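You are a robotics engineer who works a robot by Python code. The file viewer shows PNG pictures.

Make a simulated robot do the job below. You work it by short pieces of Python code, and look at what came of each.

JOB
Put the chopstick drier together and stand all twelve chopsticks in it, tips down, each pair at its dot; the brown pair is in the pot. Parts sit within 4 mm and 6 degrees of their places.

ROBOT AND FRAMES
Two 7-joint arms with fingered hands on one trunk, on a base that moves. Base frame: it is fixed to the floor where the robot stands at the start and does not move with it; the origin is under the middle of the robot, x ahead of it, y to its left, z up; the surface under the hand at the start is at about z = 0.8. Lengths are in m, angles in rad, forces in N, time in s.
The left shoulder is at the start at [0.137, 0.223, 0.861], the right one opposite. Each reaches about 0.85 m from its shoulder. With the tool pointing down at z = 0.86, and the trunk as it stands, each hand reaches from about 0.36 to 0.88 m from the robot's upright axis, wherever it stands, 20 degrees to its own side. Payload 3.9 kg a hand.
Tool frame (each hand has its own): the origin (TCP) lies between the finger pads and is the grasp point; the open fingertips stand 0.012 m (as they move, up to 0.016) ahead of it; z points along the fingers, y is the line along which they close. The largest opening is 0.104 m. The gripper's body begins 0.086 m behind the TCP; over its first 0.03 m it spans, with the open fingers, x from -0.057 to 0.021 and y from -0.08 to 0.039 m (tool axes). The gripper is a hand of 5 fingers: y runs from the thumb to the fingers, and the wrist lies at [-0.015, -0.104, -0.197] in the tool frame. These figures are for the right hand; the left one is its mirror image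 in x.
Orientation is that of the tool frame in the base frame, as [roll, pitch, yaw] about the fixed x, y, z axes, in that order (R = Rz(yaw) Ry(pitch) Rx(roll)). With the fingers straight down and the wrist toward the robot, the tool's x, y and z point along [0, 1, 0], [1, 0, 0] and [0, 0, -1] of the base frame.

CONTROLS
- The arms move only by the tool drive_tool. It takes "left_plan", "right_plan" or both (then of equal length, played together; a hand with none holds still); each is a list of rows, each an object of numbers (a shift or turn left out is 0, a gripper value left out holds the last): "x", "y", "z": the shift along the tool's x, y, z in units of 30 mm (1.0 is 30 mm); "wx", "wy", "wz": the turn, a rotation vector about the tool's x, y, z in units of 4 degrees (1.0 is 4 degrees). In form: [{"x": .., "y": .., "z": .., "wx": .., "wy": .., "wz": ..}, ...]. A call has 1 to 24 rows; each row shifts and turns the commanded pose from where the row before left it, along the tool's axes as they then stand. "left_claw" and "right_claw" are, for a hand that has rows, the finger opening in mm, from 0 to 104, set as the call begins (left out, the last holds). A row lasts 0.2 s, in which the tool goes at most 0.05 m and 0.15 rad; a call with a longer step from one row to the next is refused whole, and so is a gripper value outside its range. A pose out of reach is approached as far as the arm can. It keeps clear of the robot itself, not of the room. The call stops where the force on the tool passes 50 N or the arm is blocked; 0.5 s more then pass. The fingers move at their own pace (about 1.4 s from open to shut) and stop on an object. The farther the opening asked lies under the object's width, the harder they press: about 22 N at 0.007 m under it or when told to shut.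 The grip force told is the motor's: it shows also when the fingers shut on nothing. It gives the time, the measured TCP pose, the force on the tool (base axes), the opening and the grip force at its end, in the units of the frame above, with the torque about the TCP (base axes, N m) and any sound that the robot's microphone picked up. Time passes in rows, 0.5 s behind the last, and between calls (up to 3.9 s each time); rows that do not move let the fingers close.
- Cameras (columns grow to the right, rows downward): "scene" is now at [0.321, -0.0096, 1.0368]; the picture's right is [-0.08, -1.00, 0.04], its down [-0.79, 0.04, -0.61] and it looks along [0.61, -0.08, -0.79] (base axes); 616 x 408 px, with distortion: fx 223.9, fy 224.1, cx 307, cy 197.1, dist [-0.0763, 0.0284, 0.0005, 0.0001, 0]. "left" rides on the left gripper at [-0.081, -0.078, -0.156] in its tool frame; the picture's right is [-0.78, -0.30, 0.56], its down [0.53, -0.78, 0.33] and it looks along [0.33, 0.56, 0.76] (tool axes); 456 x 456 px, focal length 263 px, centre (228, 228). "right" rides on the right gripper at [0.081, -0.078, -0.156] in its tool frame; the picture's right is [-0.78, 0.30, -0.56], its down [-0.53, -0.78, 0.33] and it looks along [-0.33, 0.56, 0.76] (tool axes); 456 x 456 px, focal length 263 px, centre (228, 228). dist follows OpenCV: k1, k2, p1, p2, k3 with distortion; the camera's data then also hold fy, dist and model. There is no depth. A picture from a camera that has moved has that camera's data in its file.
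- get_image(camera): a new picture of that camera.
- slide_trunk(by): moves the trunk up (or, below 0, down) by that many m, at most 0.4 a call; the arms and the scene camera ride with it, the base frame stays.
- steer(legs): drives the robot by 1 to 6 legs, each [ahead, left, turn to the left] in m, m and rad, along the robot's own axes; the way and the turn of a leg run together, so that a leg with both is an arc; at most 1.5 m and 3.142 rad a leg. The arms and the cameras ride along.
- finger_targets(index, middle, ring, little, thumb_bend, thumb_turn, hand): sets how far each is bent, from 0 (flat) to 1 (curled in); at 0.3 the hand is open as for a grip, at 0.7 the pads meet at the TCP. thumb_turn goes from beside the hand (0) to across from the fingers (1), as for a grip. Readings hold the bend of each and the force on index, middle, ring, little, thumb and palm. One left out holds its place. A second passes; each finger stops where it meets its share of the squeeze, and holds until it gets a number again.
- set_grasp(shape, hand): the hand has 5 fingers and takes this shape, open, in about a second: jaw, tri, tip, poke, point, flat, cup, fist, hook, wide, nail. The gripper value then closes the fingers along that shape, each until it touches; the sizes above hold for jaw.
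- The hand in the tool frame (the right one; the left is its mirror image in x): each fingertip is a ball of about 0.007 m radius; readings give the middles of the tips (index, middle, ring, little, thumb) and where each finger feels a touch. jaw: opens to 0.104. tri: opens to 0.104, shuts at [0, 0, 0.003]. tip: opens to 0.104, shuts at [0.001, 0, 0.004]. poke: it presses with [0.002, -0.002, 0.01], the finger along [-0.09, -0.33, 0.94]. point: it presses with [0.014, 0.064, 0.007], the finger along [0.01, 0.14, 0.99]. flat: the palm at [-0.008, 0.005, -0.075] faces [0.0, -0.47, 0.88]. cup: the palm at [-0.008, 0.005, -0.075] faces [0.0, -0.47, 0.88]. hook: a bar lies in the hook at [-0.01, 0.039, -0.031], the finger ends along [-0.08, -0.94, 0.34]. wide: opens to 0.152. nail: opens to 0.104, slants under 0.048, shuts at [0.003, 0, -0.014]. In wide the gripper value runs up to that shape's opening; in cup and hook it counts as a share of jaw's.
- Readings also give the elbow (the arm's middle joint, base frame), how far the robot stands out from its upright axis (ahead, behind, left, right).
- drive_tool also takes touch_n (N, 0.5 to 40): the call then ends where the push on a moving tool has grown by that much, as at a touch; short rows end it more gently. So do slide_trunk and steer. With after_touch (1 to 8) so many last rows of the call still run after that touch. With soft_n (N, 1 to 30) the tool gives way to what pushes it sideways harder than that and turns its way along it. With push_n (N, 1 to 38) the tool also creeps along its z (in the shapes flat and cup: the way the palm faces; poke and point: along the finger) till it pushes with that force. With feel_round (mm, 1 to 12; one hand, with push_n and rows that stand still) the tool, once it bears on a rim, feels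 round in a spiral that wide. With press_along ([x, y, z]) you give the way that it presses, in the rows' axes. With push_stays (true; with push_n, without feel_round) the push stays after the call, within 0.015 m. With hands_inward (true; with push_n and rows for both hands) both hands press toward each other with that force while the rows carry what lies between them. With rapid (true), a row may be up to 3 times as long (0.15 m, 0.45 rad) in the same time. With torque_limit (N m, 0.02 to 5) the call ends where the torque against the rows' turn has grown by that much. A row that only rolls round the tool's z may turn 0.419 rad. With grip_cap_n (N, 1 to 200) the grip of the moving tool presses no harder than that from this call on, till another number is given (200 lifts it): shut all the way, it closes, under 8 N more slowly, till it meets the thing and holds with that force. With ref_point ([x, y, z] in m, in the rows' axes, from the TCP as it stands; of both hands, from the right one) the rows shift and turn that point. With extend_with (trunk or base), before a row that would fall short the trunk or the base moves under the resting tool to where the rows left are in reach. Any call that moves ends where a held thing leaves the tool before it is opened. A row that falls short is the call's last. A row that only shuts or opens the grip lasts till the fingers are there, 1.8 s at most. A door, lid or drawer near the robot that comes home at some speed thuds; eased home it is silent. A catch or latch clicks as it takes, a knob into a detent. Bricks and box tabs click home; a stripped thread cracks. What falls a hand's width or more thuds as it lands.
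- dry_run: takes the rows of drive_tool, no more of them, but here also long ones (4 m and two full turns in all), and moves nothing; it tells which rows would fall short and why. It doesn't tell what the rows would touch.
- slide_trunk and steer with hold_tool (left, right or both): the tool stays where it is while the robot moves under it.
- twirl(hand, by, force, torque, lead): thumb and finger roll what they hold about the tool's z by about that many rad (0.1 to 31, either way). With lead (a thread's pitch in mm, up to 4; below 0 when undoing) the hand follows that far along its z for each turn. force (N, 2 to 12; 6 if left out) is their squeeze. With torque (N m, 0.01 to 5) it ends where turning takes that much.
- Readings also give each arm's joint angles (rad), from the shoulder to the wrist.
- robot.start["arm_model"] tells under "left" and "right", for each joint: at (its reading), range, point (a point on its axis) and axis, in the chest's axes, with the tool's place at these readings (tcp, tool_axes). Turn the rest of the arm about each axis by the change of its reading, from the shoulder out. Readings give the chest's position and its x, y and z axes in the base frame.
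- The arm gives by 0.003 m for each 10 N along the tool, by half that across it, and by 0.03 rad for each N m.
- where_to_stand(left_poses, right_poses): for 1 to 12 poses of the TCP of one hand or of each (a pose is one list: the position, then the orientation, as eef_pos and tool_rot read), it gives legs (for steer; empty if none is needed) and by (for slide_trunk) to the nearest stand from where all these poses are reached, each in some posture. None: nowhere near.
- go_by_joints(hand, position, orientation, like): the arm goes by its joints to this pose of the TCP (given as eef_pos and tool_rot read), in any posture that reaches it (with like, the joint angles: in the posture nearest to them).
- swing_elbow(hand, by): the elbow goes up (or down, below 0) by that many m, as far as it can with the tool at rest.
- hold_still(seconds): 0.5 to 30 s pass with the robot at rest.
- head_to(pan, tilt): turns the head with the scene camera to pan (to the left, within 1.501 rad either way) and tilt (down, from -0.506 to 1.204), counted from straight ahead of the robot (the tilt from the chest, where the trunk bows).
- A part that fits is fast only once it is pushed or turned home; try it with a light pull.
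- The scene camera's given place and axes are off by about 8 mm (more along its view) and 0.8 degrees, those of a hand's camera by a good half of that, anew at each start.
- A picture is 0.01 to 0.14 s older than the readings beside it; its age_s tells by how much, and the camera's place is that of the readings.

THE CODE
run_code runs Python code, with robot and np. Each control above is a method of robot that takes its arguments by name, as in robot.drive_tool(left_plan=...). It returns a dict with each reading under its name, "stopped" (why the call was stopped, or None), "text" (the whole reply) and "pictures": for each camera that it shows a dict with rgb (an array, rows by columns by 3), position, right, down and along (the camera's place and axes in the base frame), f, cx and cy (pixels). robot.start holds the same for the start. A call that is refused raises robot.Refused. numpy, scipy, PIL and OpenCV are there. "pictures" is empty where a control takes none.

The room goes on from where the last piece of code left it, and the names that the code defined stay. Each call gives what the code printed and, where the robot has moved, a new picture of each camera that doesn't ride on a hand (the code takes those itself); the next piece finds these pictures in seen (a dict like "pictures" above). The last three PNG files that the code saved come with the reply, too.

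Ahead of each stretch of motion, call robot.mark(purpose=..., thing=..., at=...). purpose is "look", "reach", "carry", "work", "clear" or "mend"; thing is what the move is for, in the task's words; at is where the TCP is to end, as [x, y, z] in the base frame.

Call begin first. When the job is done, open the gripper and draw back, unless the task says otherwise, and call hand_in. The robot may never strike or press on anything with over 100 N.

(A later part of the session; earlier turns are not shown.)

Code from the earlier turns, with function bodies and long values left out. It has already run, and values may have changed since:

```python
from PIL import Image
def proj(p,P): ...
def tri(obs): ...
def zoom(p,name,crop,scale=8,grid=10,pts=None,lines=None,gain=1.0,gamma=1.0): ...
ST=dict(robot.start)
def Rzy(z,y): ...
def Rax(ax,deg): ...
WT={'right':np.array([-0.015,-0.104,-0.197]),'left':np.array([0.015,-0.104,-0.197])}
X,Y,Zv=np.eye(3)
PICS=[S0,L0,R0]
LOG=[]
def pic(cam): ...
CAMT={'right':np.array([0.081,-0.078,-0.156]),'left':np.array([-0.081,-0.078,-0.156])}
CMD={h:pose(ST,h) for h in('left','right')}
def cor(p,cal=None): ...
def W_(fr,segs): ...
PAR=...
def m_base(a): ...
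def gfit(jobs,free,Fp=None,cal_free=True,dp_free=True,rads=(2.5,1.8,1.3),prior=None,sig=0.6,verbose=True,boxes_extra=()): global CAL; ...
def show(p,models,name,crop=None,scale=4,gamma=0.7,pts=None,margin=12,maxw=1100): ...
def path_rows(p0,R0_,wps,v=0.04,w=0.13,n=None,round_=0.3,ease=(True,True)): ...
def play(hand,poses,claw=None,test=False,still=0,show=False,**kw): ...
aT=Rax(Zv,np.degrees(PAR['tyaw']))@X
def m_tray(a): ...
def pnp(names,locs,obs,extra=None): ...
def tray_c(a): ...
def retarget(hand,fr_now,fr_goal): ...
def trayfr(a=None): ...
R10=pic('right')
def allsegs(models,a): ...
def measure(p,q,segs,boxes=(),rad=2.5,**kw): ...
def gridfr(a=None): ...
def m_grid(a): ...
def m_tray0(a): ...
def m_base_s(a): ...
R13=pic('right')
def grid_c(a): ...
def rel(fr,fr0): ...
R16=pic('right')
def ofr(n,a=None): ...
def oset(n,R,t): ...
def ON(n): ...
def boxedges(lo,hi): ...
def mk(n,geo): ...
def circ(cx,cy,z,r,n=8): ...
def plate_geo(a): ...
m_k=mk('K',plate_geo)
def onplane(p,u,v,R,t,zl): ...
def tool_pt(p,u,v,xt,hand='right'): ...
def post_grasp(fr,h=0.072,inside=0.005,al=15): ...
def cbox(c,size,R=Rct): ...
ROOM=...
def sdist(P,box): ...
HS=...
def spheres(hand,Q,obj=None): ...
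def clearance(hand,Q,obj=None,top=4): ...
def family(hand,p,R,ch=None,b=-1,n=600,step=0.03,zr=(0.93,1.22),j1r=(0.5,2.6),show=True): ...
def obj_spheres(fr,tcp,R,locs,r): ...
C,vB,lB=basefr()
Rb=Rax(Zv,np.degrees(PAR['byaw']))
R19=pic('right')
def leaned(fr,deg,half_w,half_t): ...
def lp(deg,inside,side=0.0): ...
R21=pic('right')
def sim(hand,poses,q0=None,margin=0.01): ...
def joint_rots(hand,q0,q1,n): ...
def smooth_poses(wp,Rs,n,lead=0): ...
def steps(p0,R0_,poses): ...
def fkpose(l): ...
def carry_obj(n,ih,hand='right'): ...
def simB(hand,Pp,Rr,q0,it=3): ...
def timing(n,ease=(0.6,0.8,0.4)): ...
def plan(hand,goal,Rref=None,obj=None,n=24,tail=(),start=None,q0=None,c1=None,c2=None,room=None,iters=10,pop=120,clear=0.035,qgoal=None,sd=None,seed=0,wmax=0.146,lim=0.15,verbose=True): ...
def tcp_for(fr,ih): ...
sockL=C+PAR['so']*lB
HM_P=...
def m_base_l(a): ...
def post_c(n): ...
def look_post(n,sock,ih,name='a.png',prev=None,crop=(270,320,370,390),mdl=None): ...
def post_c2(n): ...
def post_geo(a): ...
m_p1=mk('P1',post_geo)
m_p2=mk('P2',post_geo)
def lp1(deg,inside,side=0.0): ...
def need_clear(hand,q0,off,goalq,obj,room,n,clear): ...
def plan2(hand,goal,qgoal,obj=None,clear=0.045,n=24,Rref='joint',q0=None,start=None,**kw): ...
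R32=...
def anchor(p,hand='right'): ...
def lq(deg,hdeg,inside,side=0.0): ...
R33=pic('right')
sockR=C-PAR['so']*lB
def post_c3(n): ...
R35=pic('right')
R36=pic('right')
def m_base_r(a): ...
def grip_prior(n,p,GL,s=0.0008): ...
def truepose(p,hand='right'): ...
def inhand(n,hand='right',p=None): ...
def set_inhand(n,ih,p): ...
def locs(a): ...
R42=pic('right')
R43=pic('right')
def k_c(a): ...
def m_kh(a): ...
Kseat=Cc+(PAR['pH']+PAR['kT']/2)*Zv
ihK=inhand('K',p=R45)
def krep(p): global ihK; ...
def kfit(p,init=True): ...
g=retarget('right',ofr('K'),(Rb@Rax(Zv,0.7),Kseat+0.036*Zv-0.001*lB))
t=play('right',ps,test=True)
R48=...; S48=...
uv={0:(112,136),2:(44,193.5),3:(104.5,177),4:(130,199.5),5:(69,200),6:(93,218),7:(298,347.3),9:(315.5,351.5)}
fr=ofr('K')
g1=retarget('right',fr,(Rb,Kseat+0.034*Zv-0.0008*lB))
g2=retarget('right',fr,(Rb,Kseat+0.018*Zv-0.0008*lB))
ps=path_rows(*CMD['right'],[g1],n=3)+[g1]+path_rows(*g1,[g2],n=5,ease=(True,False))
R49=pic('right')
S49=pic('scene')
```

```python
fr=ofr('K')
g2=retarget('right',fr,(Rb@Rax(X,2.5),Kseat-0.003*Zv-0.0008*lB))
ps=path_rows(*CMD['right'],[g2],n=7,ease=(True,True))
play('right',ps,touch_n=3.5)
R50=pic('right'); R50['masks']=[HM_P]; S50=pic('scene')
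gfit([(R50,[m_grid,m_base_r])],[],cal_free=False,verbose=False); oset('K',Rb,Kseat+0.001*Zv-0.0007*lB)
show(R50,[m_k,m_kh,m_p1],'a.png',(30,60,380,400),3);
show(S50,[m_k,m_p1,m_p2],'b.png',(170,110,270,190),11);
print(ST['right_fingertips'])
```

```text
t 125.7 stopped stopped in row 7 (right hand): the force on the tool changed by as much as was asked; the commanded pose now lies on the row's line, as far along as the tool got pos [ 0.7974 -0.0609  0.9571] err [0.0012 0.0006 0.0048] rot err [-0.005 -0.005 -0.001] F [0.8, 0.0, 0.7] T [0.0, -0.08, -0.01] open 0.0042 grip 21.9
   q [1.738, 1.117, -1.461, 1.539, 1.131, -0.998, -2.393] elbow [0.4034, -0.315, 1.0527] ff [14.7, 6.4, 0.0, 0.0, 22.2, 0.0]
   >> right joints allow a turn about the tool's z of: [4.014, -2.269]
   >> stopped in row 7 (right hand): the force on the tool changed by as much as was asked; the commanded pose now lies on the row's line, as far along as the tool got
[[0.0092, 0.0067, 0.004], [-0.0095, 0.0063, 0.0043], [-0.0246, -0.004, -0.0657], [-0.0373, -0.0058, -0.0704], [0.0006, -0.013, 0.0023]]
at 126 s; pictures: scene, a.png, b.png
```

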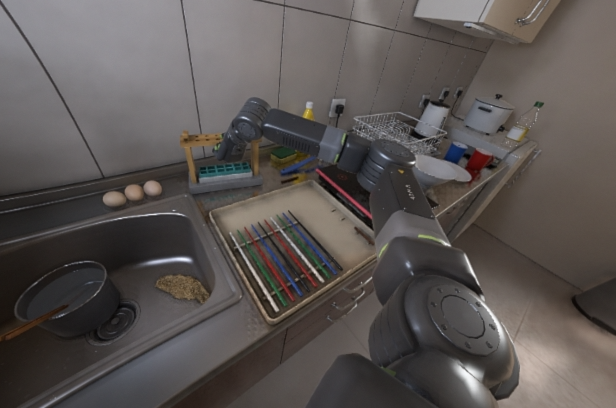

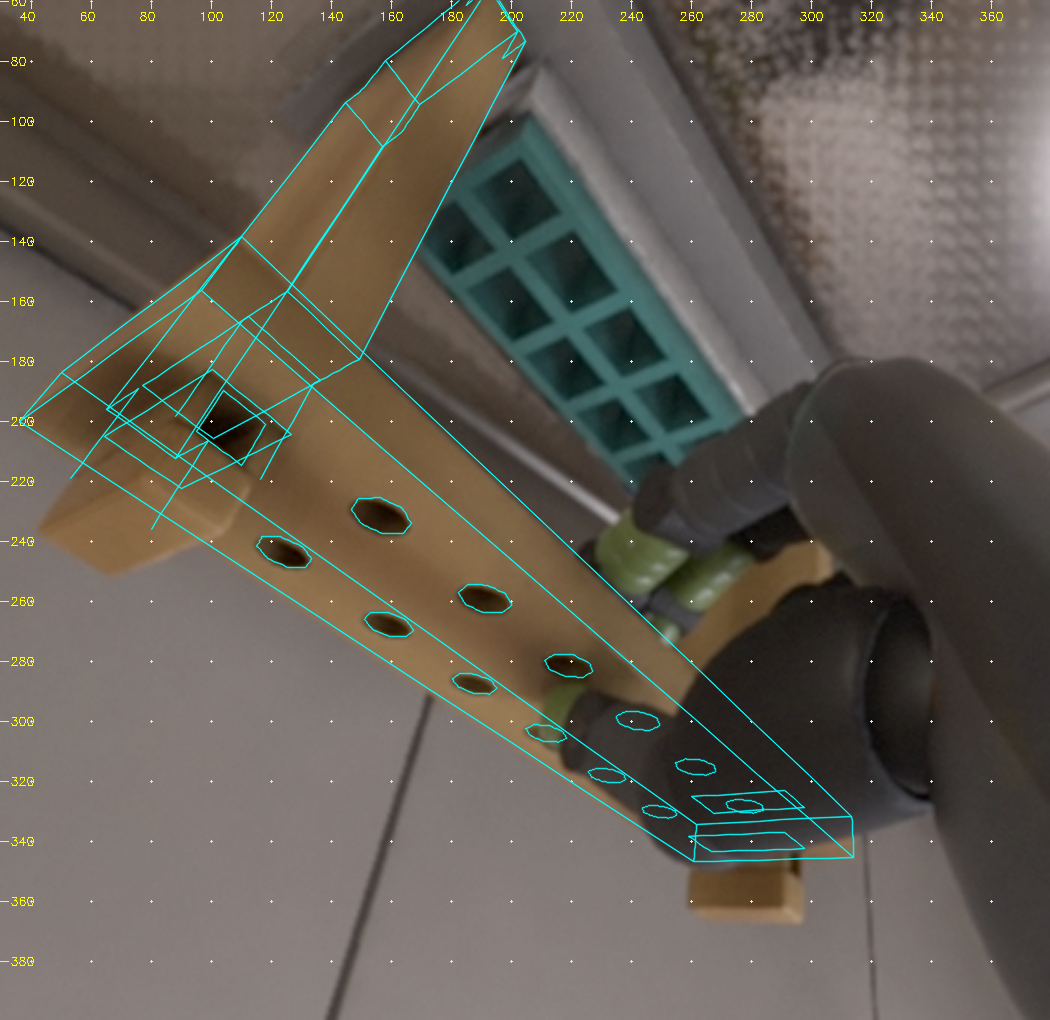

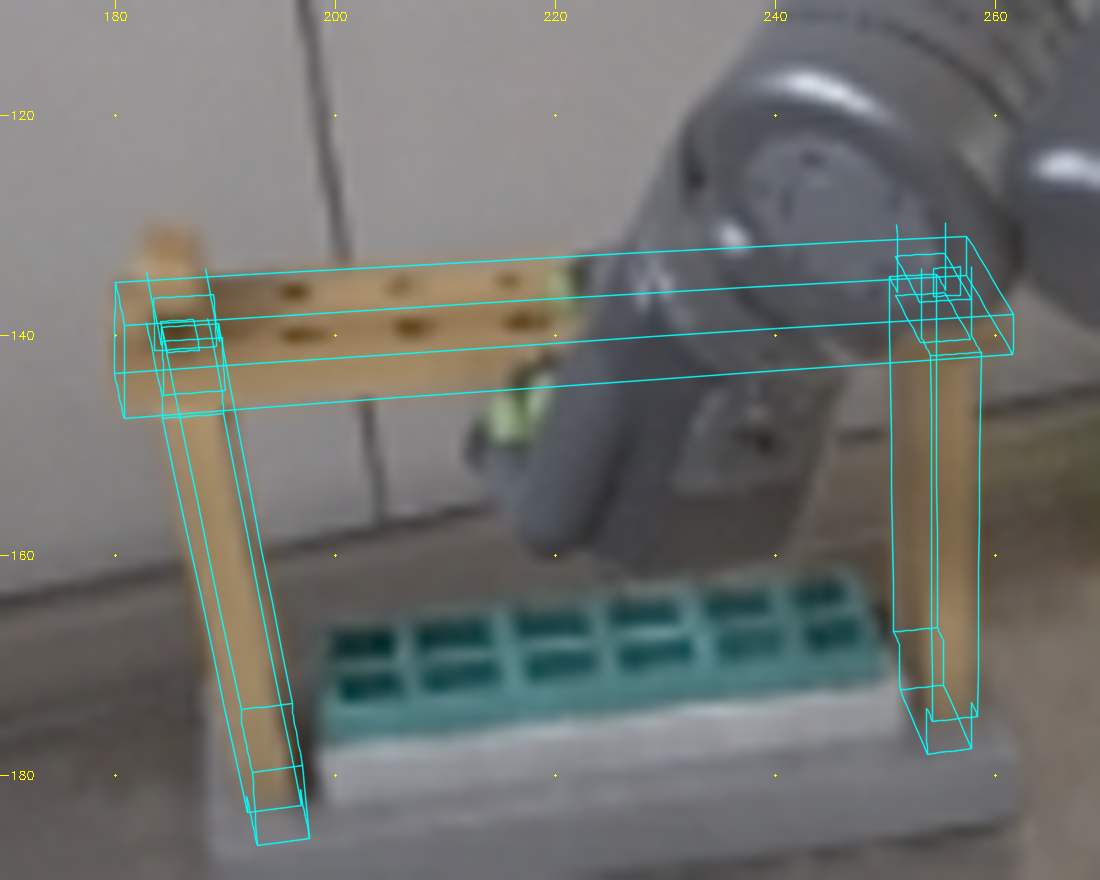

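```python
pg1=np.array([0.378,-0.361,0.817])+0.037*aT; pg2=np.array([0.7475,-0.28,0.803])
names={id(v):k for k,v in globals().items() if isinstance(v,dict) and 'rgb' in v and k[0] in 'RSL' and k[1:].isdigit()}
for i,p in enumerate(PICS):
    if p['cam']=='scene': continue
    q=cor(p); s=''
    for nm,c in(('peg1',pg1),('peg2',pg2)):
        d=(c-q['position'])@q['along']; uv=proj(q,c)[0]
        if d>0 and -20<uv[0]<476 and -20<uv[1]<476: s+=' %s d=%.2f uv=%s'%(nm,d,uv.round(0))
    if s: print(i,names.get(id(p)),s)
```

```text
2 None  peg1 d=0.39 uv=[182. 345.] peg2 d=0.56 uv=[211. 171.]
5 R1  peg1 d=0.50 uv=[149. 345.] peg2 d=0.67 uv=[182. 201.]
9 R3  peg2 d=0.67 uv=[261. 333.]
11 R4  peg2 d=0.40 uv=[319. 303.]
12 R5  peg2 d=0.40 uv=[319. 303.]
13 R6  peg2 d=0.34 uv=[378. 277.]
14 R7  peg2 d=0.34 uv=[378. 276.]
15 R8  peg2 d=0.29 uv=[351. 398.]
17 R9  peg2 d=0.26 uv=[360. 435.]
19 R10  peg2 d=0.25 uv=[377. 440.]
21 R11  peg2 d=0.28 uv=[340. 436.]
22 R12  peg2 d=0.32 uv=[234. 238.]
24 R13  peg2 d=0.28 uv=[268. 219.]
25 R14  peg2 d=0.28 uv=[268. 219.]
26 R15  peg2 d=0.29 uv=[335. 421.]
28 R16  peg2 d=0.28 uv=[351. 425.]
29 R17  peg2 d=0.36 uv=[300. 380.]
31 R18  peg1 d=0.23 uv=[128. 322.] peg2 d=0.37 uv=[357. 406.]
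33 R19  peg1 d=0.19 uv=[146. 316.] peg2 d=0.33 uv=[392. 412.]
34 None  peg1 d=0.19 uv=[149. 312.] peg2 d=0.33 uv=[391. 409.]
35 R20  peg1 d=0.18 uv=[153. 312.] peg2 d=0.32 uv=[399. 414.]
36 R21  peg1 d=0.18 uv=[153. 312.] peg2 d=0.32 uv=[401. 415.]
37 R22  peg1 d=0.23 uv=[122. 327.] peg2 d=0.37 uv=[347. 409.]
39 R23  peg2 d=0.43 uv=[376. 159.]
41 R24  peg2 d=0.41 uv=[368. 140.]
42 R25  peg2 d=0.41 uv=[368. 140.]
43 R26  peg2 d=0.40 uv=[380. 142.]
44 R27  peg2 d=0.40 uv=[380. 143.]
45 R28  peg2 d=0.40 uv=[380. 142.]
46 R29  peg2 d=0.41 uv=[369. 138.]
47 R30  peg2 d=0.40 uv=[362. 130.]
48 R31  peg2 d=0.44 uv=[338. 154.]
49 R32  peg1 d=0.19 uv=[103. 385.] peg2 d=0.33 uv=[369. 451.]
50 R33  peg1 d=0.16 uv=[127. 367.] peg2 d=0.30 uv=[404. 451.]
51 R34  peg1 d=0.21 uv=[103. 369.] peg2 d=0.35 uv=[351. 440.]
53 R35  peg1 d=0.14 uv=[134. 348.] peg2 d=0.42 uv=[230. 388.]
55 R36  peg1 d=0.17 uv=[136. 334.] peg2 d=0.29 uv=[405. 458.]
56 R37  peg1 d=0.22 uv=[113. 336.] peg2 d=0.35 uv=[350. 441.]
58 R38  peg2 d=0.31 uv=[387. 259.]
60 R39  peg2 d=0.29 uv=[381. 240.]
61 R40  peg2 d=0.28 uv=[371. 229.]
63 R41  peg2 d=0.33 uv=[339. 249.]
64 R42  peg1 d=0.17 uv=[ 21. 404.] peg2 d=0.31 uv=[338. 467.]
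66 R43  peg1 d=0.12 uv=[ 10. 433.]
67 R44  peg1 d=0.12 uv=[ 13. 431.]
at 126 s; pictures: none, as the robot has not moved
```

```python
def crop_on(p,c,name,hw=70,hh=50,scale=8,gamma=0.6,**kw):
    uv=proj(cor(p),c)[0]; H,W=p['rgb'].shape[:2]
    cr=(int(max(0,uv[0]-hw)),int(max(0,uv[1]-hh)),int(min(W,uv[0]+hw)),int(min(H,uv[1]+hh)))
    zoom(cor(p),name,cr,scale,gamma=gamma,**kw); return cr
crop_on(R35,pg1,'a.png',80,70,7); crop_on(R33,pg1,'b.png'); crop_on(R21,pg1,'c.png');
```

```text
at 126 s; pictures: a.png, b.png, c.png
```

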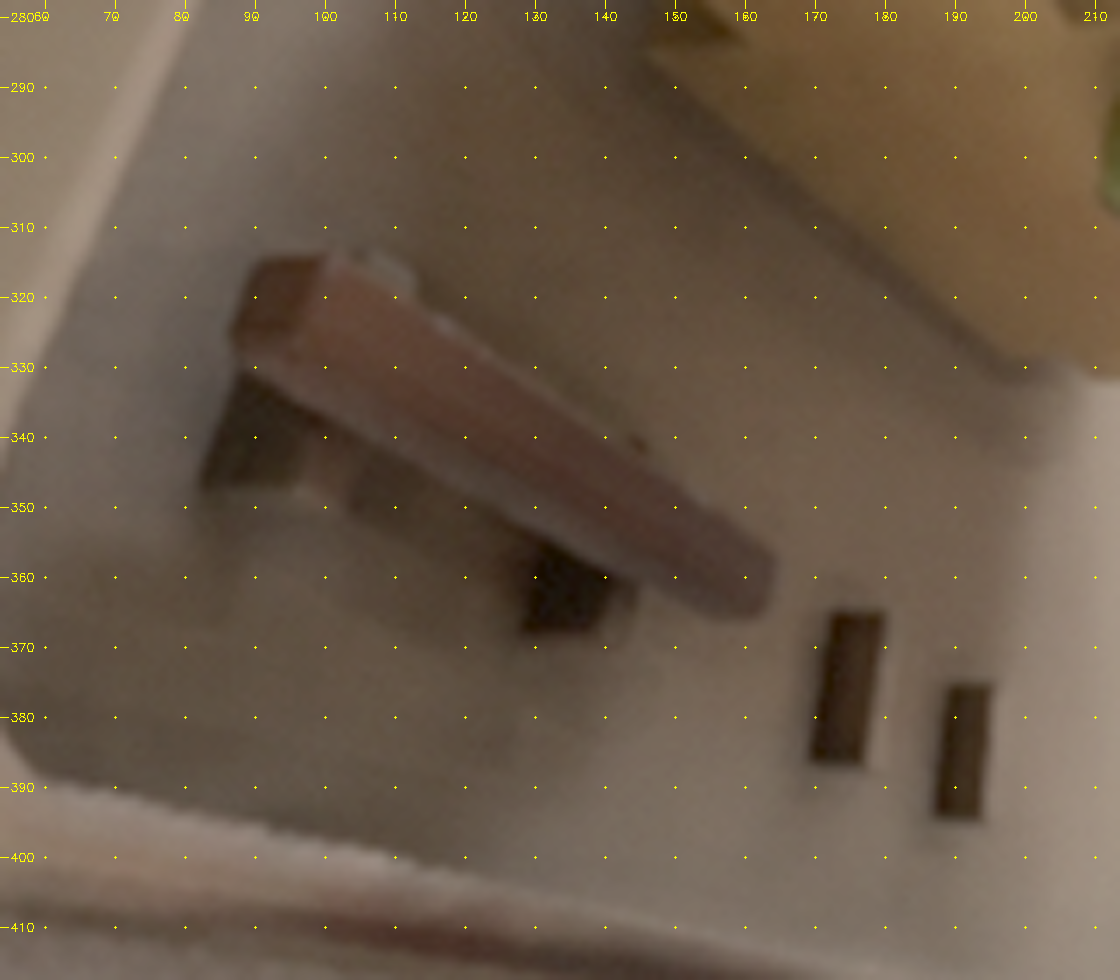

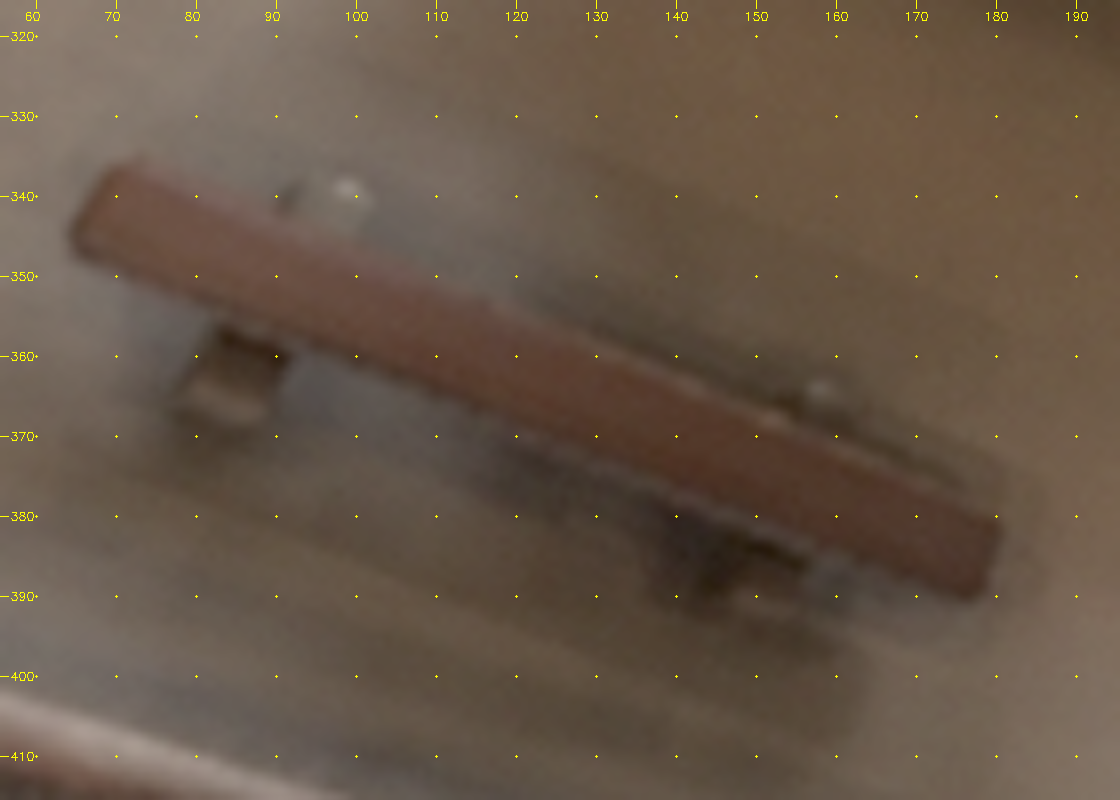

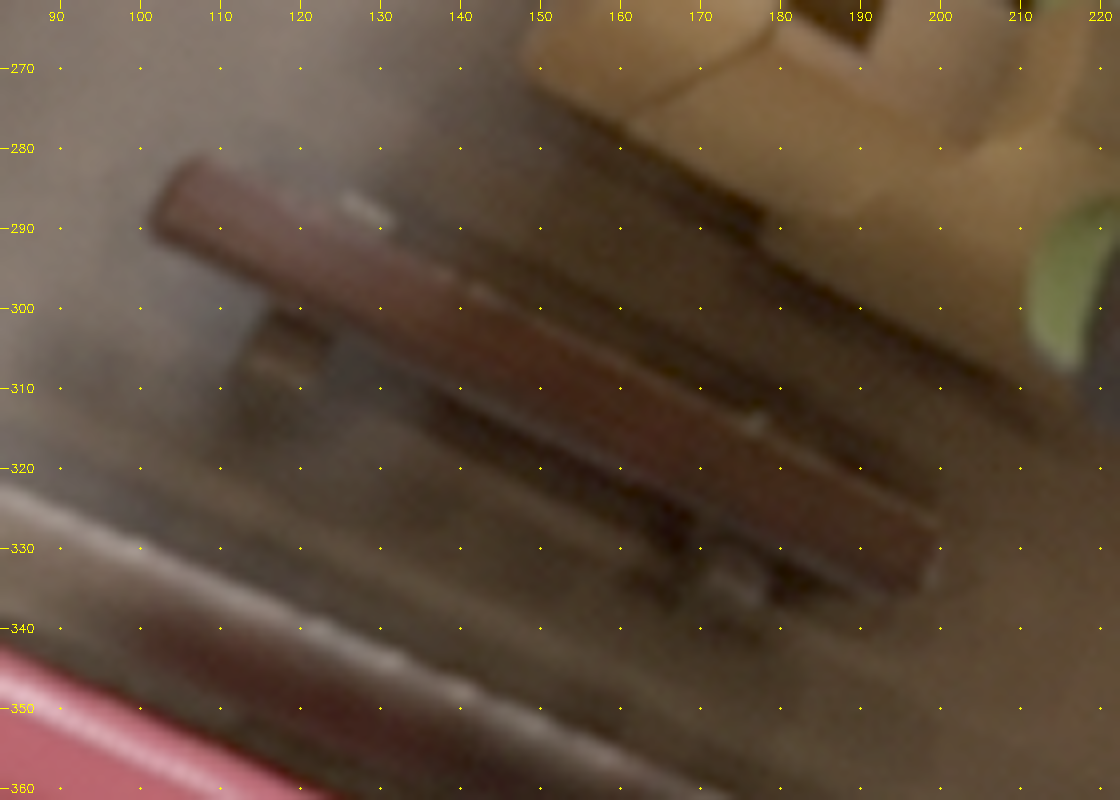

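```python
def peg_geo(a):
    L=a['qL']/2; w0,w1,h0,h1=a['qW0']/2,a['qW1']/2,a['qH0']/2,a['qH1']/2
    A=[(-L,-w0,-h0),(-L,w0,-h0),(-L,w0,h0),(-L,-w0,h0)]; B=[(L,-w1,-h1),(L,w1,-h1),(L,w1,h1),(L,-w1,h1)]
    s=[(A[i],A[(i+1)%4]) for i in range(4)]+[(B[i],B[(i+1)%4]) for i in range(4)]+[(A[i],B[i]) for i in range(4)]
    return s,[((-L,-min(w0,w1),-min(h0,h1)),(L,min(w0,w1),min(h0,h1)))]
def mk(n,geo):
    def m(a):
        fr=ofr(n,a); s,b=geo(a); return W_(fr,s),[(fr,lo,hi) for lo,hi in b]
    return m
m_q1=mk('Q1',peg_geo); m_q2=mk('Q2',peg_geo)
PAR.update(qL=0.075,qW0=0.0065,qW1=0.0065,qH0=0.0065,qH1=0.0065)
a_=tri([(cor(R35),93,321),(cor(R33),68,341),(cor(R21),104.5,286)]); b_=tri([(cor(R35),160,361),(cor(R33),178,385.5),(cor(R21),197,332),(cor(R42),76,418)])
print(a_,b_,np.linalg.norm(a_[0]-b_[0]))
d=(b_[0]-a_[0]); d[2]=0; d/=np.linalg.norm(d)
oset('Q1',np.array([d,np.cross(Zv,d),Zv]).T,(a_[0]+b_[0])/2); PAR['qL']=np.linalg.norm(a_[0]-b_[0])
js=[(p,[m_q1]) for p in(R21,R33,R35,R36,R42,R43,R19,R32)]
import copy
dps={id(p):p.get('dp',None) for p,_ in js}
gfit(js,['Q1x','Q1y','Q1z','Q1yaw','qL'],cal_free=False,rads=(3,2))
gfit(js,['Q1x','Q1y','Q1z','Q1yaw','Q1pitch','qL','qW0','qW1','qH0','qH1'],cal_free=False,rads=(2,1.5,1.3))
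show(R35,[m_q1],'a.png',gamma=0.6);show(R33,[m_q1],'b.png',gamma=0.6);show(R43,[m_q1],'c.png',gamma=0.6);
```

```text
(array([ 0.378 , -0.3596,  0.8159]), [array([0.1, 0.2]), array([ 0.6, -0.3]), array([-0.5,  0.1])]) (array([ 0.4505, -0.3491,  0.8164]), [array([0.2, 0.4]), array([-0.4, -0.8]), array([-0.3, -0.1]), array([0.7, 0.4])]) 0.07327279416688559
Q1x=0.4140(0.4) Q1y=-0.3551(0.4) Q1z=0.8170(0.9) Q1yaw=-0.0007(1.3) qL=0.0744(0.4)
edges n/median|r| [(60, 0.3), (101, 0.47), (70, 0.47), (97, 0.52), (68, 0.46), (43, 0.15), (68, 0.43), (106, 0.52)]
dp [[0.4, -0.2, -0.2, -0.1, -0.2, -0.2], [0.8, 0.4, 0.2, 0.2, -0.5, -0.2], [-0.9, 0.1, 1.5, 0.3, -1.3, 0.1], [-0.6, -0.0, -0.8, 0.1, 0.9, -1.1], [-0.6, -0.3, -0.0, 0.1, 0.7, -0.5], [-0.2, -0.1, 0.1, -0.1, 0.3, 0.9], [0.9, 0.0, 0.0, 0.3, -0.9, 1.1], [0.2, -0.0, -0.8, -0.4, 0.1, -0.2]]
Q1x=0.4140(0.5) Q1y=-0.3551(0.4) Q1z=0.8165(1.1) Q1yaw=-0.0036(1.7) Q1pitch=-0.0218(6.9) qL=0.0745(0.5) qW0=0.0063(0.1) qW1=0.0073(0.1) qH0=0.0066(0.3) qH1=0.0065(0.4)
edges n/median|r| [(59, 0.18), (93, 0.34), (44, 0.19), (88, 0.32), (57, 0.31), (39, 0.18), (74, 0.26), (86, 0.44)]
dp [[0.3, -0.5, 0.2, -0.2, -0.7, 0.9], [0.7, 0.3, 0.7, 0.4, -0.8, 1.2], [-0.6, 0.5, 0.2, 0.1, 0.3, -0.3], [-0.6, -0.2, -0.4, 0.3, 0.8, -0.9], [-0.5, 0.0, -0.1, 0.1, 0.5, -0.5], [-0.1, 0.1, -0.4, 0.1, 0.3, 0.6], [0.8, -0.2, 0.4, 0.2, -0.9, 0.7], [0.1, -0.1, -0.5, -0.4, 0.2, -1.9]]
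at 126 s; pictures: a.png, b.png, c.png
```

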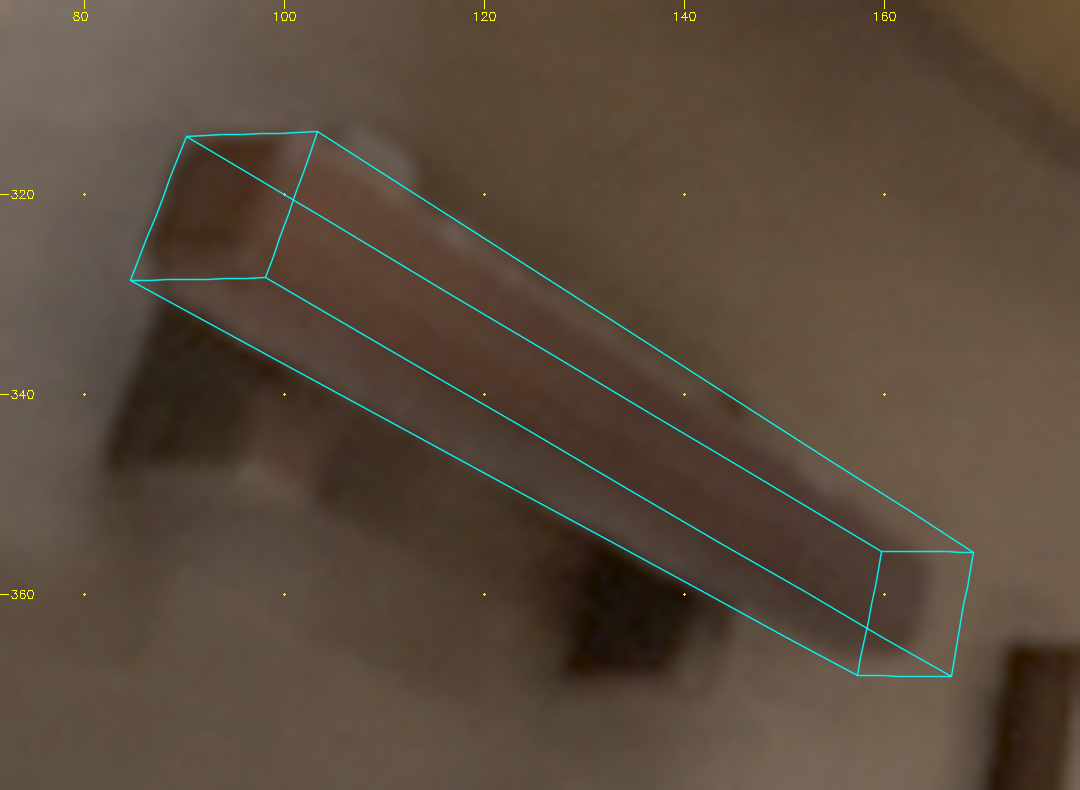

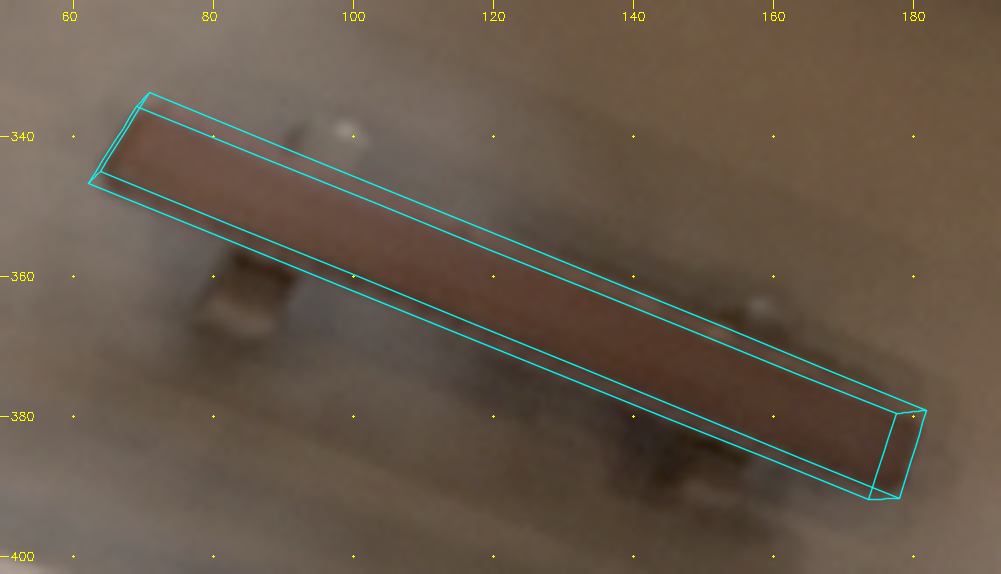

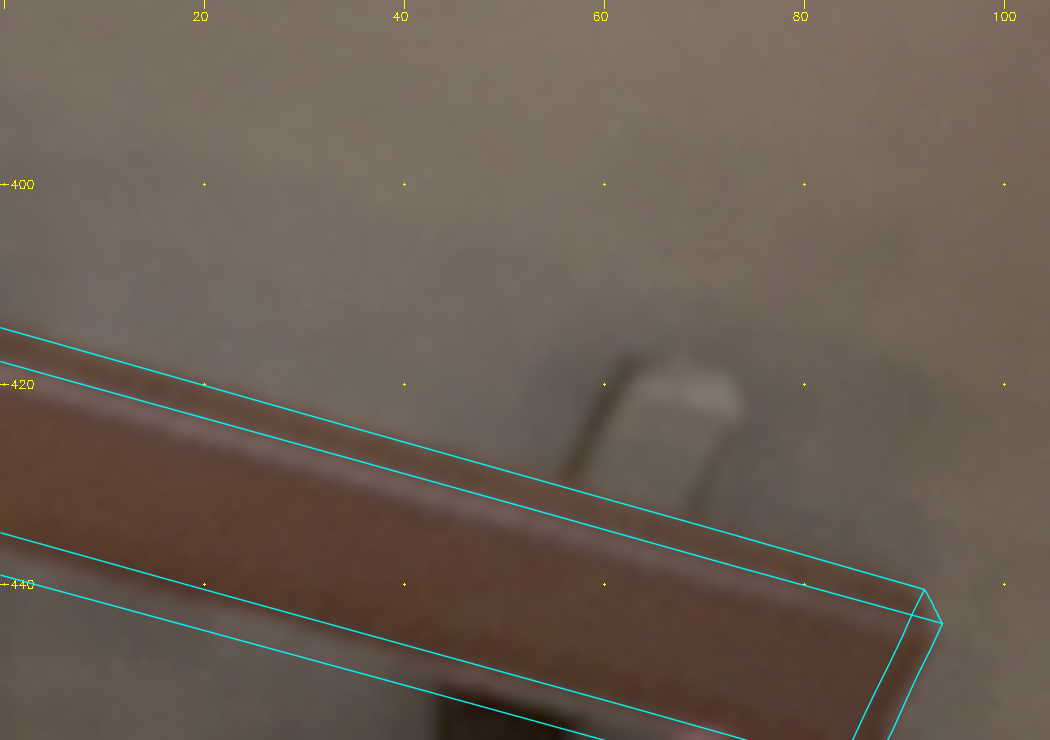

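```python
from scipy.ndimage import map_coordinates
def profile(p,c,ax,ss,half=0.008,chan=lambda im:(im[...,0]-im[...,1])/(im.sum(-1)+20)):
    q=cor(p); ch=chan(p['rgb'].astype(float)); out=[]
    for s in ss:
        P=c+s*ax; v=P-q['position']; n=np.cross(v,ax); n/=np.linalg.norm(n); t=np.linspace(-half,half,81)
        vals=0
        for ds in(-0.002,-0.001,0,0.001,0.002):
            uv=proj(q,P+ds*ax+t[:,None]*n); vals=vals+map_coordinates(ch,[uv[:,1],uv[:,0]],order=1,mode='nearest')/5
        bg=np.median(np.r_[vals[:10],vals[-10:]]); pk=np.median(vals[33:48]); m=(vals-bg)/(pk-bg)>0.5
        i=np.where(m)[0]; out.append((round((t[i[-1]]-t[i[0]])*1e3,1),round((t[i[-1]]+t[i[0]])*500,1)) if len(i) else None)
    return out
fr=ofr('Q1')
for nm in('R21','R33','R32','R36','R35','R19','R34','R37','R42'):
    p=globals()[nm]; v=fr[1]-cor(p)['position']; v=fr[0].T@v
    print(nm,'view roll %.0f'%np.degrees(np.arctan2(v[1],-v[2])),[x for x in profile(p,fr[1],fr[0][:,0],[-0.032,-0.024,-0.012,0,0.012,0.024,0.032])])
crop_on(R10,pg2,'a.png',50,40,10); crop_on(R13,pg2,'b.png',50,40,10); crop_on(R16,pg2,'c.png',50,40,10);
```

```text
R21 view roll 22 [(np.float64(6.8), np.float64(0.0)), (np.float64(7.6), np.float64(1.2)), (np.float64(6.4), np.float64(-0.2)), (np.float64(4.6), np.float64(-0.7)), (np.float64(8.2), np.float64(0.9)), (np.float64(10.4), np.float64(-2.2)), (np.float64(9.4), np.float64(-2.3))]
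R33 view roll 10 [(np.float64(6.4), np.float64(0.2)), (np.float64(7.4), np.float64(1.1)), (np.float64(6.0), np.float64(0.0)), (np.float64(6.0), np.float64(0.0)), (np.float64(6.0), np.float64(0.0)), (np.float64(5.8), np.float64(-0.1)), (np.float64(6.0), np.float64(-0.2))]
R32 view roll 3 [(np.float64(6.0), np.float64(0.4)), (np.float64(7.2), np.float64(1.2)), (np.float64(5.8), np.float64(0.3)), (np.float64(6.0), np.float64(0.2)), (np.float64(5.8), np.float64(0.1)), (np.float64(5.4), np.float64(0.3)), (np.float64(5.8), np.float64(0.3))]
R36 view roll 9 [(np.float64(6.0), np.float64(0.0)), (np.float64(5.4), np.float64(0.3)), (np.float64(5.2), np.float64(0.0)), (np.float64(7.4), np.float64(-0.9)), (np.float64(5.0), np.float64(-0.3)), (np.float64(5.2), np.float64(-0.2)), (np.float64(5.6), np.float64(-0.2))]
R35 view roll 24 [(np.float64(8.0), np.float64(0.6)), (np.float64(8.2), np.float64(0.9)), (np.float64(5.2), np.float64(-0.6)), (np.float64(10.6), np.float64(2.7)), (np.float64(8.0), np.float64(1.2)), (np.float64(6.0), np.float64(-0.2)), (np.float64(5.8), np.float64(-0.3))]
R19 view roll 12 [(np.float64(6.0), np.float64(0.2)), (np.float64(6.2), np.float64(0.7)), (np.float64(5.8), np.float64(0.1)), (np.float64(5.4), np.float64(-0.3)), (np.float64(7.0), np.float64(-1.5)), (np.float64(5.2), np.float64(-0.4)), (np.float64(7.0), np.float64(-1.3))]
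R34 view roll 8 [(np.float64(6.0), np.float64(-0.6)), (np.float64(9.8), np.float64(1.9)), (np.float64(5.8), np.float64(-0.7)), (np.float64(5.8), np.float64(-0.7)), (np.float64(6.2), np.float64(-0.7)), (np.float64(6.0), np.float64(-1.0)), (np.float64(5.8), np.float64(-0.9))]
R37 view roll 6 [(np.float64(5.8), np.float64(-0.9)), (np.float64(7.6), np.float64(0.2)), (np.float64(5.6), np.float64(-1.0)), (np.float64(5.4), np.float64(-1.1)), (np.float64(5.8), np.float64(-1.1)), (np.float64(5.8), np.float64(-1.1)), (np.float64(5.6), np.float64(-1.2))]
R42 view roll -7 [(np.float64(8.8), np.float64(-3.6)), (np.float64(8.8), np.float64(3.0)), (np.float64(7.0), np.float64(0.3)), (np.float64(6.2), np.float64(-0.1)), (np.float64(5.2), np.float64(0.4)), (np.float64(6.2), np.float64(-0.1)), (np.float64(6.6), np.float64(-0.3))]
at 126 s; pictures: a.png, b.png, c.png
```

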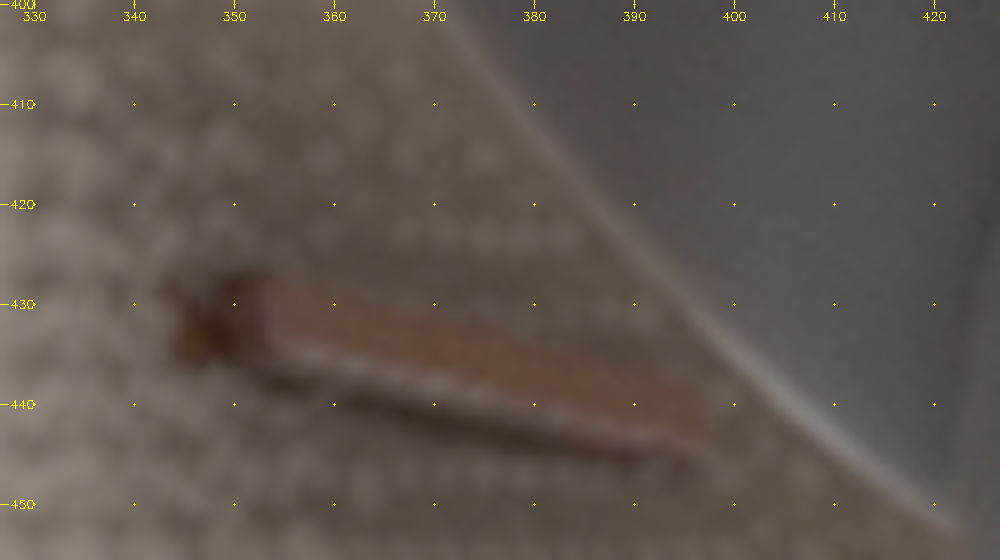

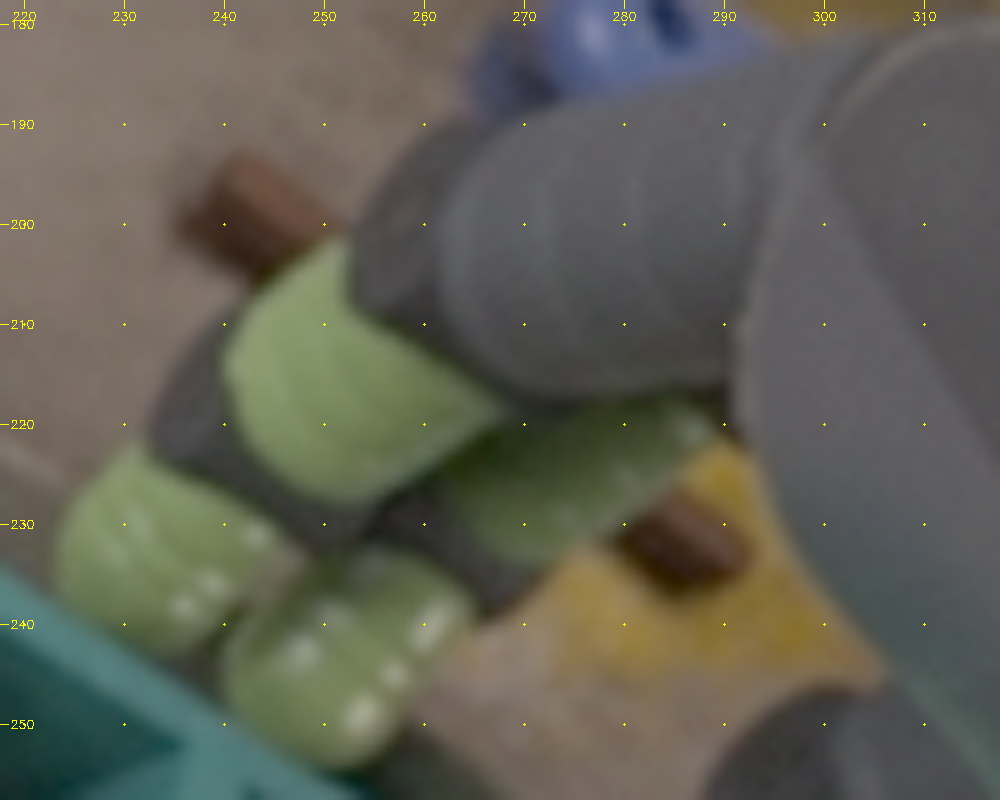

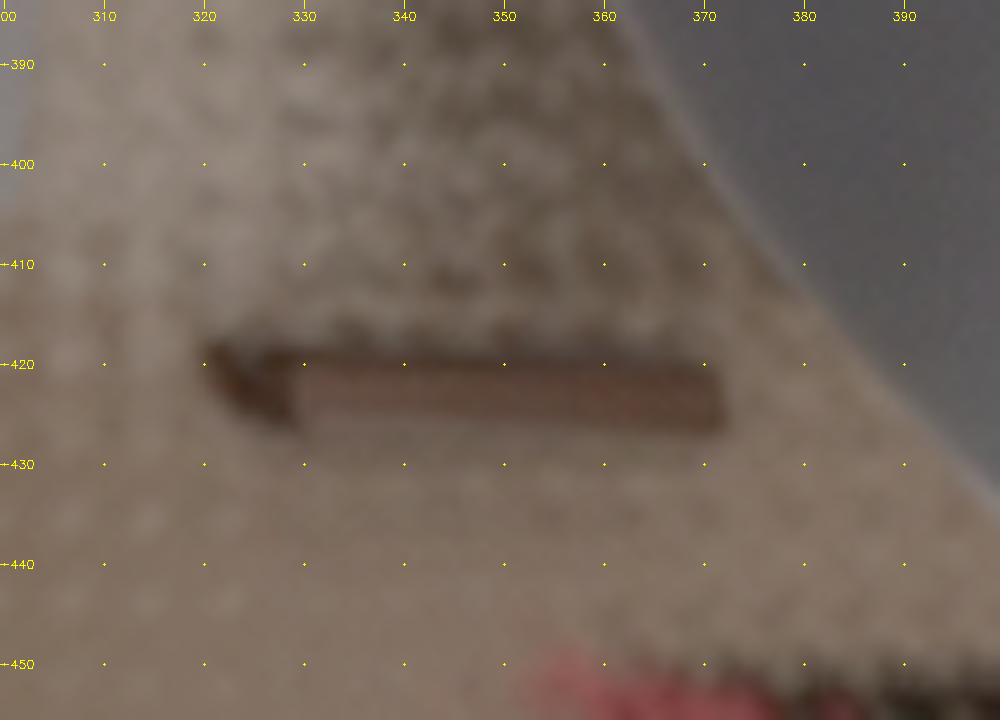

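```python
PAR.update(qW0=0.006,qW1=0.006,qH0=0.006,qH1=0.006,Q1pitch=0.0,Q1yaw=0.0)
gfit(js,['Q1x','Q1y','Q1z','Q1yaw','qL'],cal_free=False,rads=(2,1.5),verbose=True)
def peg_R(front,tiltdeg,side=1):
    # x_tool toward the free end (side=+1), z tilted toward the free end
    f=front/np.linalg.norm(front); t=np.radians(tiltdeg); z=np.sin(t)*f-np.cos(t)*Zv
    y=np.cross(z,f)*side; y/=np.linalg.norm(y); return Rzy(z,y)
fq=ofr('Q1'); ax=fq[0][:,0]
holeZ=Kseat[2]+0.001+PAR['kT']/2+0.003
for t in(0,20,35):
    print('=== tilt',t)
    for b in(-1,1):
        print('pick1 far end',b); family('right',fq[1]+0.028*ax,peg_R(-ax,t),b=b,step=0.08,zr=(0.95,1.25))
    for nm,s in(('L',sockL),('R',sockR)):
        for b in(-1,1):
            P=np.array([s[0],s[1],holeZ])-0.04*vB
            print('insert',nm,b); family('right',P,peg_R(vB,t),b=b,step=0.08,zr=(0.95,1.3))
```

```text
Q1x=0.4139(0.4) Q1y=-0.3552(0.4) Q1z=0.8177(0.9) Q1yaw=0.0018(1.3) qL=0.0743(0.4)
edges n/median|r| [(59, 0.53), (91, 0.35), (66, 0.36), (95, 0.69), (47, 0.33), (39, 0.23), (76, 0.63), (104, 0.43)]
dp [[0.4, 0.0, -0.3, -0.0, 0.1, -0.9], [0.8, 0.4, 0.2, 0.2, -0.3, -2.1], [-0.5, 0.2, 2.0, 0.5, -2.3, 1.5], [-0.7, 0.1, -0.8, -0.1, 0.6, 0.8], [-0.6, -0.4, -0.5, -0.6, 0.6, 0.2], [-0.3, -0.5, 0.1, -0.6, 0.4, 0.8], [0.8, 0.1, -0.2, 0.1, -0.7, 0.3], [0.1, 0.1, -0.5, -0.1, 0.2, -0.6]]
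=== tilt 0
pick1 far end -1
       [ 2.46  2.05 -2.01  1.59  1.92 -1.84 -1.55] [ 0.18 -0.43  0.95]
       [ 1.81  1.97 -1.72  1.59  2.18 -1.56 -1.69] [ 0.17 -0.45  1.04]
       [ 1.1   1.98 -1.36  1.59  2.48 -1.35 -1.9 ] [ 0.19 -0.44  1.12]
pick1 far end 1
       [ 2.46  2.05 -2.01  1.59 -1.22  1.83  1.59] [ 0.18 -0.43  0.96]
       [ 1.75  1.96 -1.69  1.59 -0.94  1.54  1.43] [ 0.17 -0.45  1.05]
       [ 1.02  1.98 -1.32  1.59 -0.63  1.33  1.22] [ 0.19 -0.44  1.13]
insert L -1
insert L 1
insert R -1
       [ 1.79  0.32 -0.04  0.28 -0.66 -1.95  1.52] [ 0.46 -0.08  1.09]
insert R 1
       [ 1.96  0.43 -1.81  0.27 -2.02  1.9  -1.4 ] [ 0.46 -0.11  1.11]
=== tilt 20
pick1 far end -1
       [ 2.55  1.84 -2.28  1.37  2.02 -1.96 -1.43] [ 0.23 -0.43  0.99]
       [ 1.25  1.75 -1.38  1.37  2.32 -1.71 -1.61] [ 0.24 -0.43  1.07]
pick1 far end 1
       [ 2.45  1.82 -2.23  1.36 -1.09  1.93  1.69] [ 0.23 -0.43  1.  ]
       [ 1.08  1.76 -1.25  1.36 -0.78  1.68  1.51] [ 0.25 -0.43  1.08]
insert L -1
insert L 1
insert R -1
       [ 1.88  0.8  -1.51  1.07  0.85 -1.96  2.25] [ 0.45 -0.22  1.09]
       [ 2.28  0.69 -2.33  1.07  1.42 -1.65  2.4 ] [ 0.43 -0.21  1.17]
insert R 1
       [ 1.88  0.8  -1.51  1.07 -2.29  1.96 -0.89] [ 0.45 -0.22  1.09]
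       [ 2.26  0.7  -2.3   1.07 -1.74  1.67 -0.75] [ 0.43 -0.21  1.17]
=== tilt 35
pick1 far end -1
       [ 2.42  1.6  -2.52  1.17  2.26 -1.95 -1.47] [ 0.29 -0.41  1.04]
pick1 far end 1
       [ 2.42  1.59 -2.52  1.16 -0.88  1.95  1.67] [ 0.29 -0.41  1.04]
insert L -1
       [ 1.46 -0.06 -0.02  0.82 -0.9  -1.86  1.96] [0.42 0.03 0.98]
       [ 1.76  0.32 -1.33  0.82  0.54 -1.96  2.5 ] [ 0.46 -0.07  1.06]
       [ 2.07  0.27 -2.17  0.82  1.33 -1.69  2.7 ] [ 0.45 -0.06  1.15]
insert L 1
       [ 1.46 -0.05 -0.05  0.82  2.27  1.87 -1.17] [0.42 0.03 0.98]
       [ 1.77  0.32 -1.34  0.82 -2.59  1.96 -0.64] [ 0.46 -0.07  1.07]
       [ 2.07  0.27 -2.17  0.82 -1.81  1.69 -0.44] [ 0.45 -0.06  1.15]
insert R -1
       [ 1.7   0.9  -1.28  1.36  0.6  -1.96  2.43] [ 0.44 -0.25  1.05]
       [ 2.13  0.88 -1.99  1.36  1.   -1.74  2.65] [ 0.43 -0.26  1.13]
insert R 1
       [ 1.7   0.9  -1.28  1.36 -2.55  1.96 -0.71] [ 0.44 -0.25  1.05]
       [ 2.13  0.88 -1.99  1.36 -2.14  1.74 -0.5 ] [ 0.43 -0.25  1.13]
at 126 s; pictures: none, as the robot has not moved
```

```python
print(ST['trunk travel left (down, up)'],ST['stands out'],ST['robot x, y, heading'],ST['chest position'],ST['chest axes'],ST['left_elbow'],ST['left_eef_pos'])
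print(HS); print(WT,CAMT)
for i,p in enumerate(PICS[:12]): print(i,p['cam'],np.round(p['position'],2),np.round(p['along'],2))
print([ (round(l['time'],1),l['chest position']) for l in LOG[:8] if 'chest position' in l], robot.start['chest position'])
L1=pic('left'); print(L1['position'],L1['along'])
Image.fromarray(L1['rgb']).resize((912,912)).save('a.png')
for k,v in ROOM.items(): print(k,v[1].round(3),v[2].round(3))
```

```text
[-0.177, 0.215] [0.697, 0.423, 0.431, 0.575] [-0.0069, 0.0614, 0.428] [0.014, 0.0663, 1.0581] [[0.898, 0.4076, -0.166], [-0.4131, 0.9107, 0.001], [0.1516, 0.0677, 0.9861]] [0.1243, 0.5055, 1.2273] [0.3889, 0.4083, 1.2551]
[[ 0.     0.     0.     0.016]
 [ 0.     0.025 -0.03   0.018]
 [ 0.    -0.03  -0.03   0.016]
 [-0.035  0.025 -0.04   0.02 ]
 [-0.017  0.02  -0.08   0.04 ]
 [ 0.    -0.045 -0.07   0.024]
 [-0.015 -0.02  -0.12   0.04 ]
 [-0.015 -0.06  -0.15   0.04 ]
 [ 0.081 -0.078 -0.156  0.03 ]
 [ 0.04  -0.085 -0.17   0.02 ]]
{'right': array([-0.015, -0.104, -0.197]), 'left': array([ 0.015, -0.104, -0.197])} {'right': array([ 0.081, -0.078, -0.156]), 'left': array([-0.081, -0.078, -0.156])}
0 scene [ 0.32 -0.01  1.04] [ 0.61 -0.08 -0.79]
1 left [0.43 0.08 1.26] [ 0.55  0.33 -0.76]
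2 right [ 0.35 -0.19  1.21] [ 0.56 -0.33 -0.76]
3 scene [ 0.18 -0.01  1.27] [ 0.82 -0.08 -0.57]
4 left [0.43 0.08 1.41] [ 0.55  0.34 -0.76]
5 right [ 0.35 -0.19  1.36] [ 0.55 -0.33 -0.76]
6 scene [0.13 0.04 1.22] [ 0.22  0.26 -0.94]
7 scene [0.15 0.04 1.27] [ 0.65 -0.44 -0.62]
8 left [0.35 0.3  1.41] [ 0.37  0.54 -0.76]
9 right [0.39 0.03 1.36] [ 0.64 -0.07 -0.76]
10 scene [0.15 0.04 1.27] [ 0.65 -0.44 -0.63]
11 right [ 0.53 -0.01  1.07] [ 0.59 -0.25 -0.76]
[(2.4, [0.0208, -0.0011, 1.0561]), (3.9, [0.02, -0.0015, 1.0544]), (6.1, [0.0137, 0.0663, 1.056]), (8.1, [0.0138, 0.066, 1.056]), (11.7, [0.0145, 0.0682, 1.0564]), (12.6, [0.0145, 0.0682, 1.0563]), (15.1, [0.0143, 0.0681, 1.0563]), (16.5, [0.0144, 0.0681, 1.0563])] [0.1031, -0.0018, 0.8798]
[0.3527 0.3023 1.41  ] [ 0.3676  0.5356 -0.7603]
counter [0.621 0.047 0.41 ] [0.33  1.5   0.415]
wall [1.024 0.014 1.   ] [0.1 1.5 1. ]
cooker [ 0.565 -0.55   0.825] [0.18  0.165 0.03 ]
bottle [ 0.925 -0.42   0.91 ] [0.035 0.045 0.12 ]
rack [ 0.83 -0.95  0.88] [0.225 0.2   0.085]
bowl [ 0.55 -0.98  0.84] [0.13 0.13 0.05]
spout [0.6  0.36 1.07] [0.025 0.025 0.09 ]
arc [0.63 0.45 1.16] [0.045 0.11  0.035]
drier [ 0.809 -0.061  0.828] [0.048 0.116 0.028]
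postL [0.817 0.038 0.906] [0.028 0.008 0.078]
postR [ 0.801 -0.16   0.906] [0.028 0.008 0.078]
at 126 s; pictures: a.png
```

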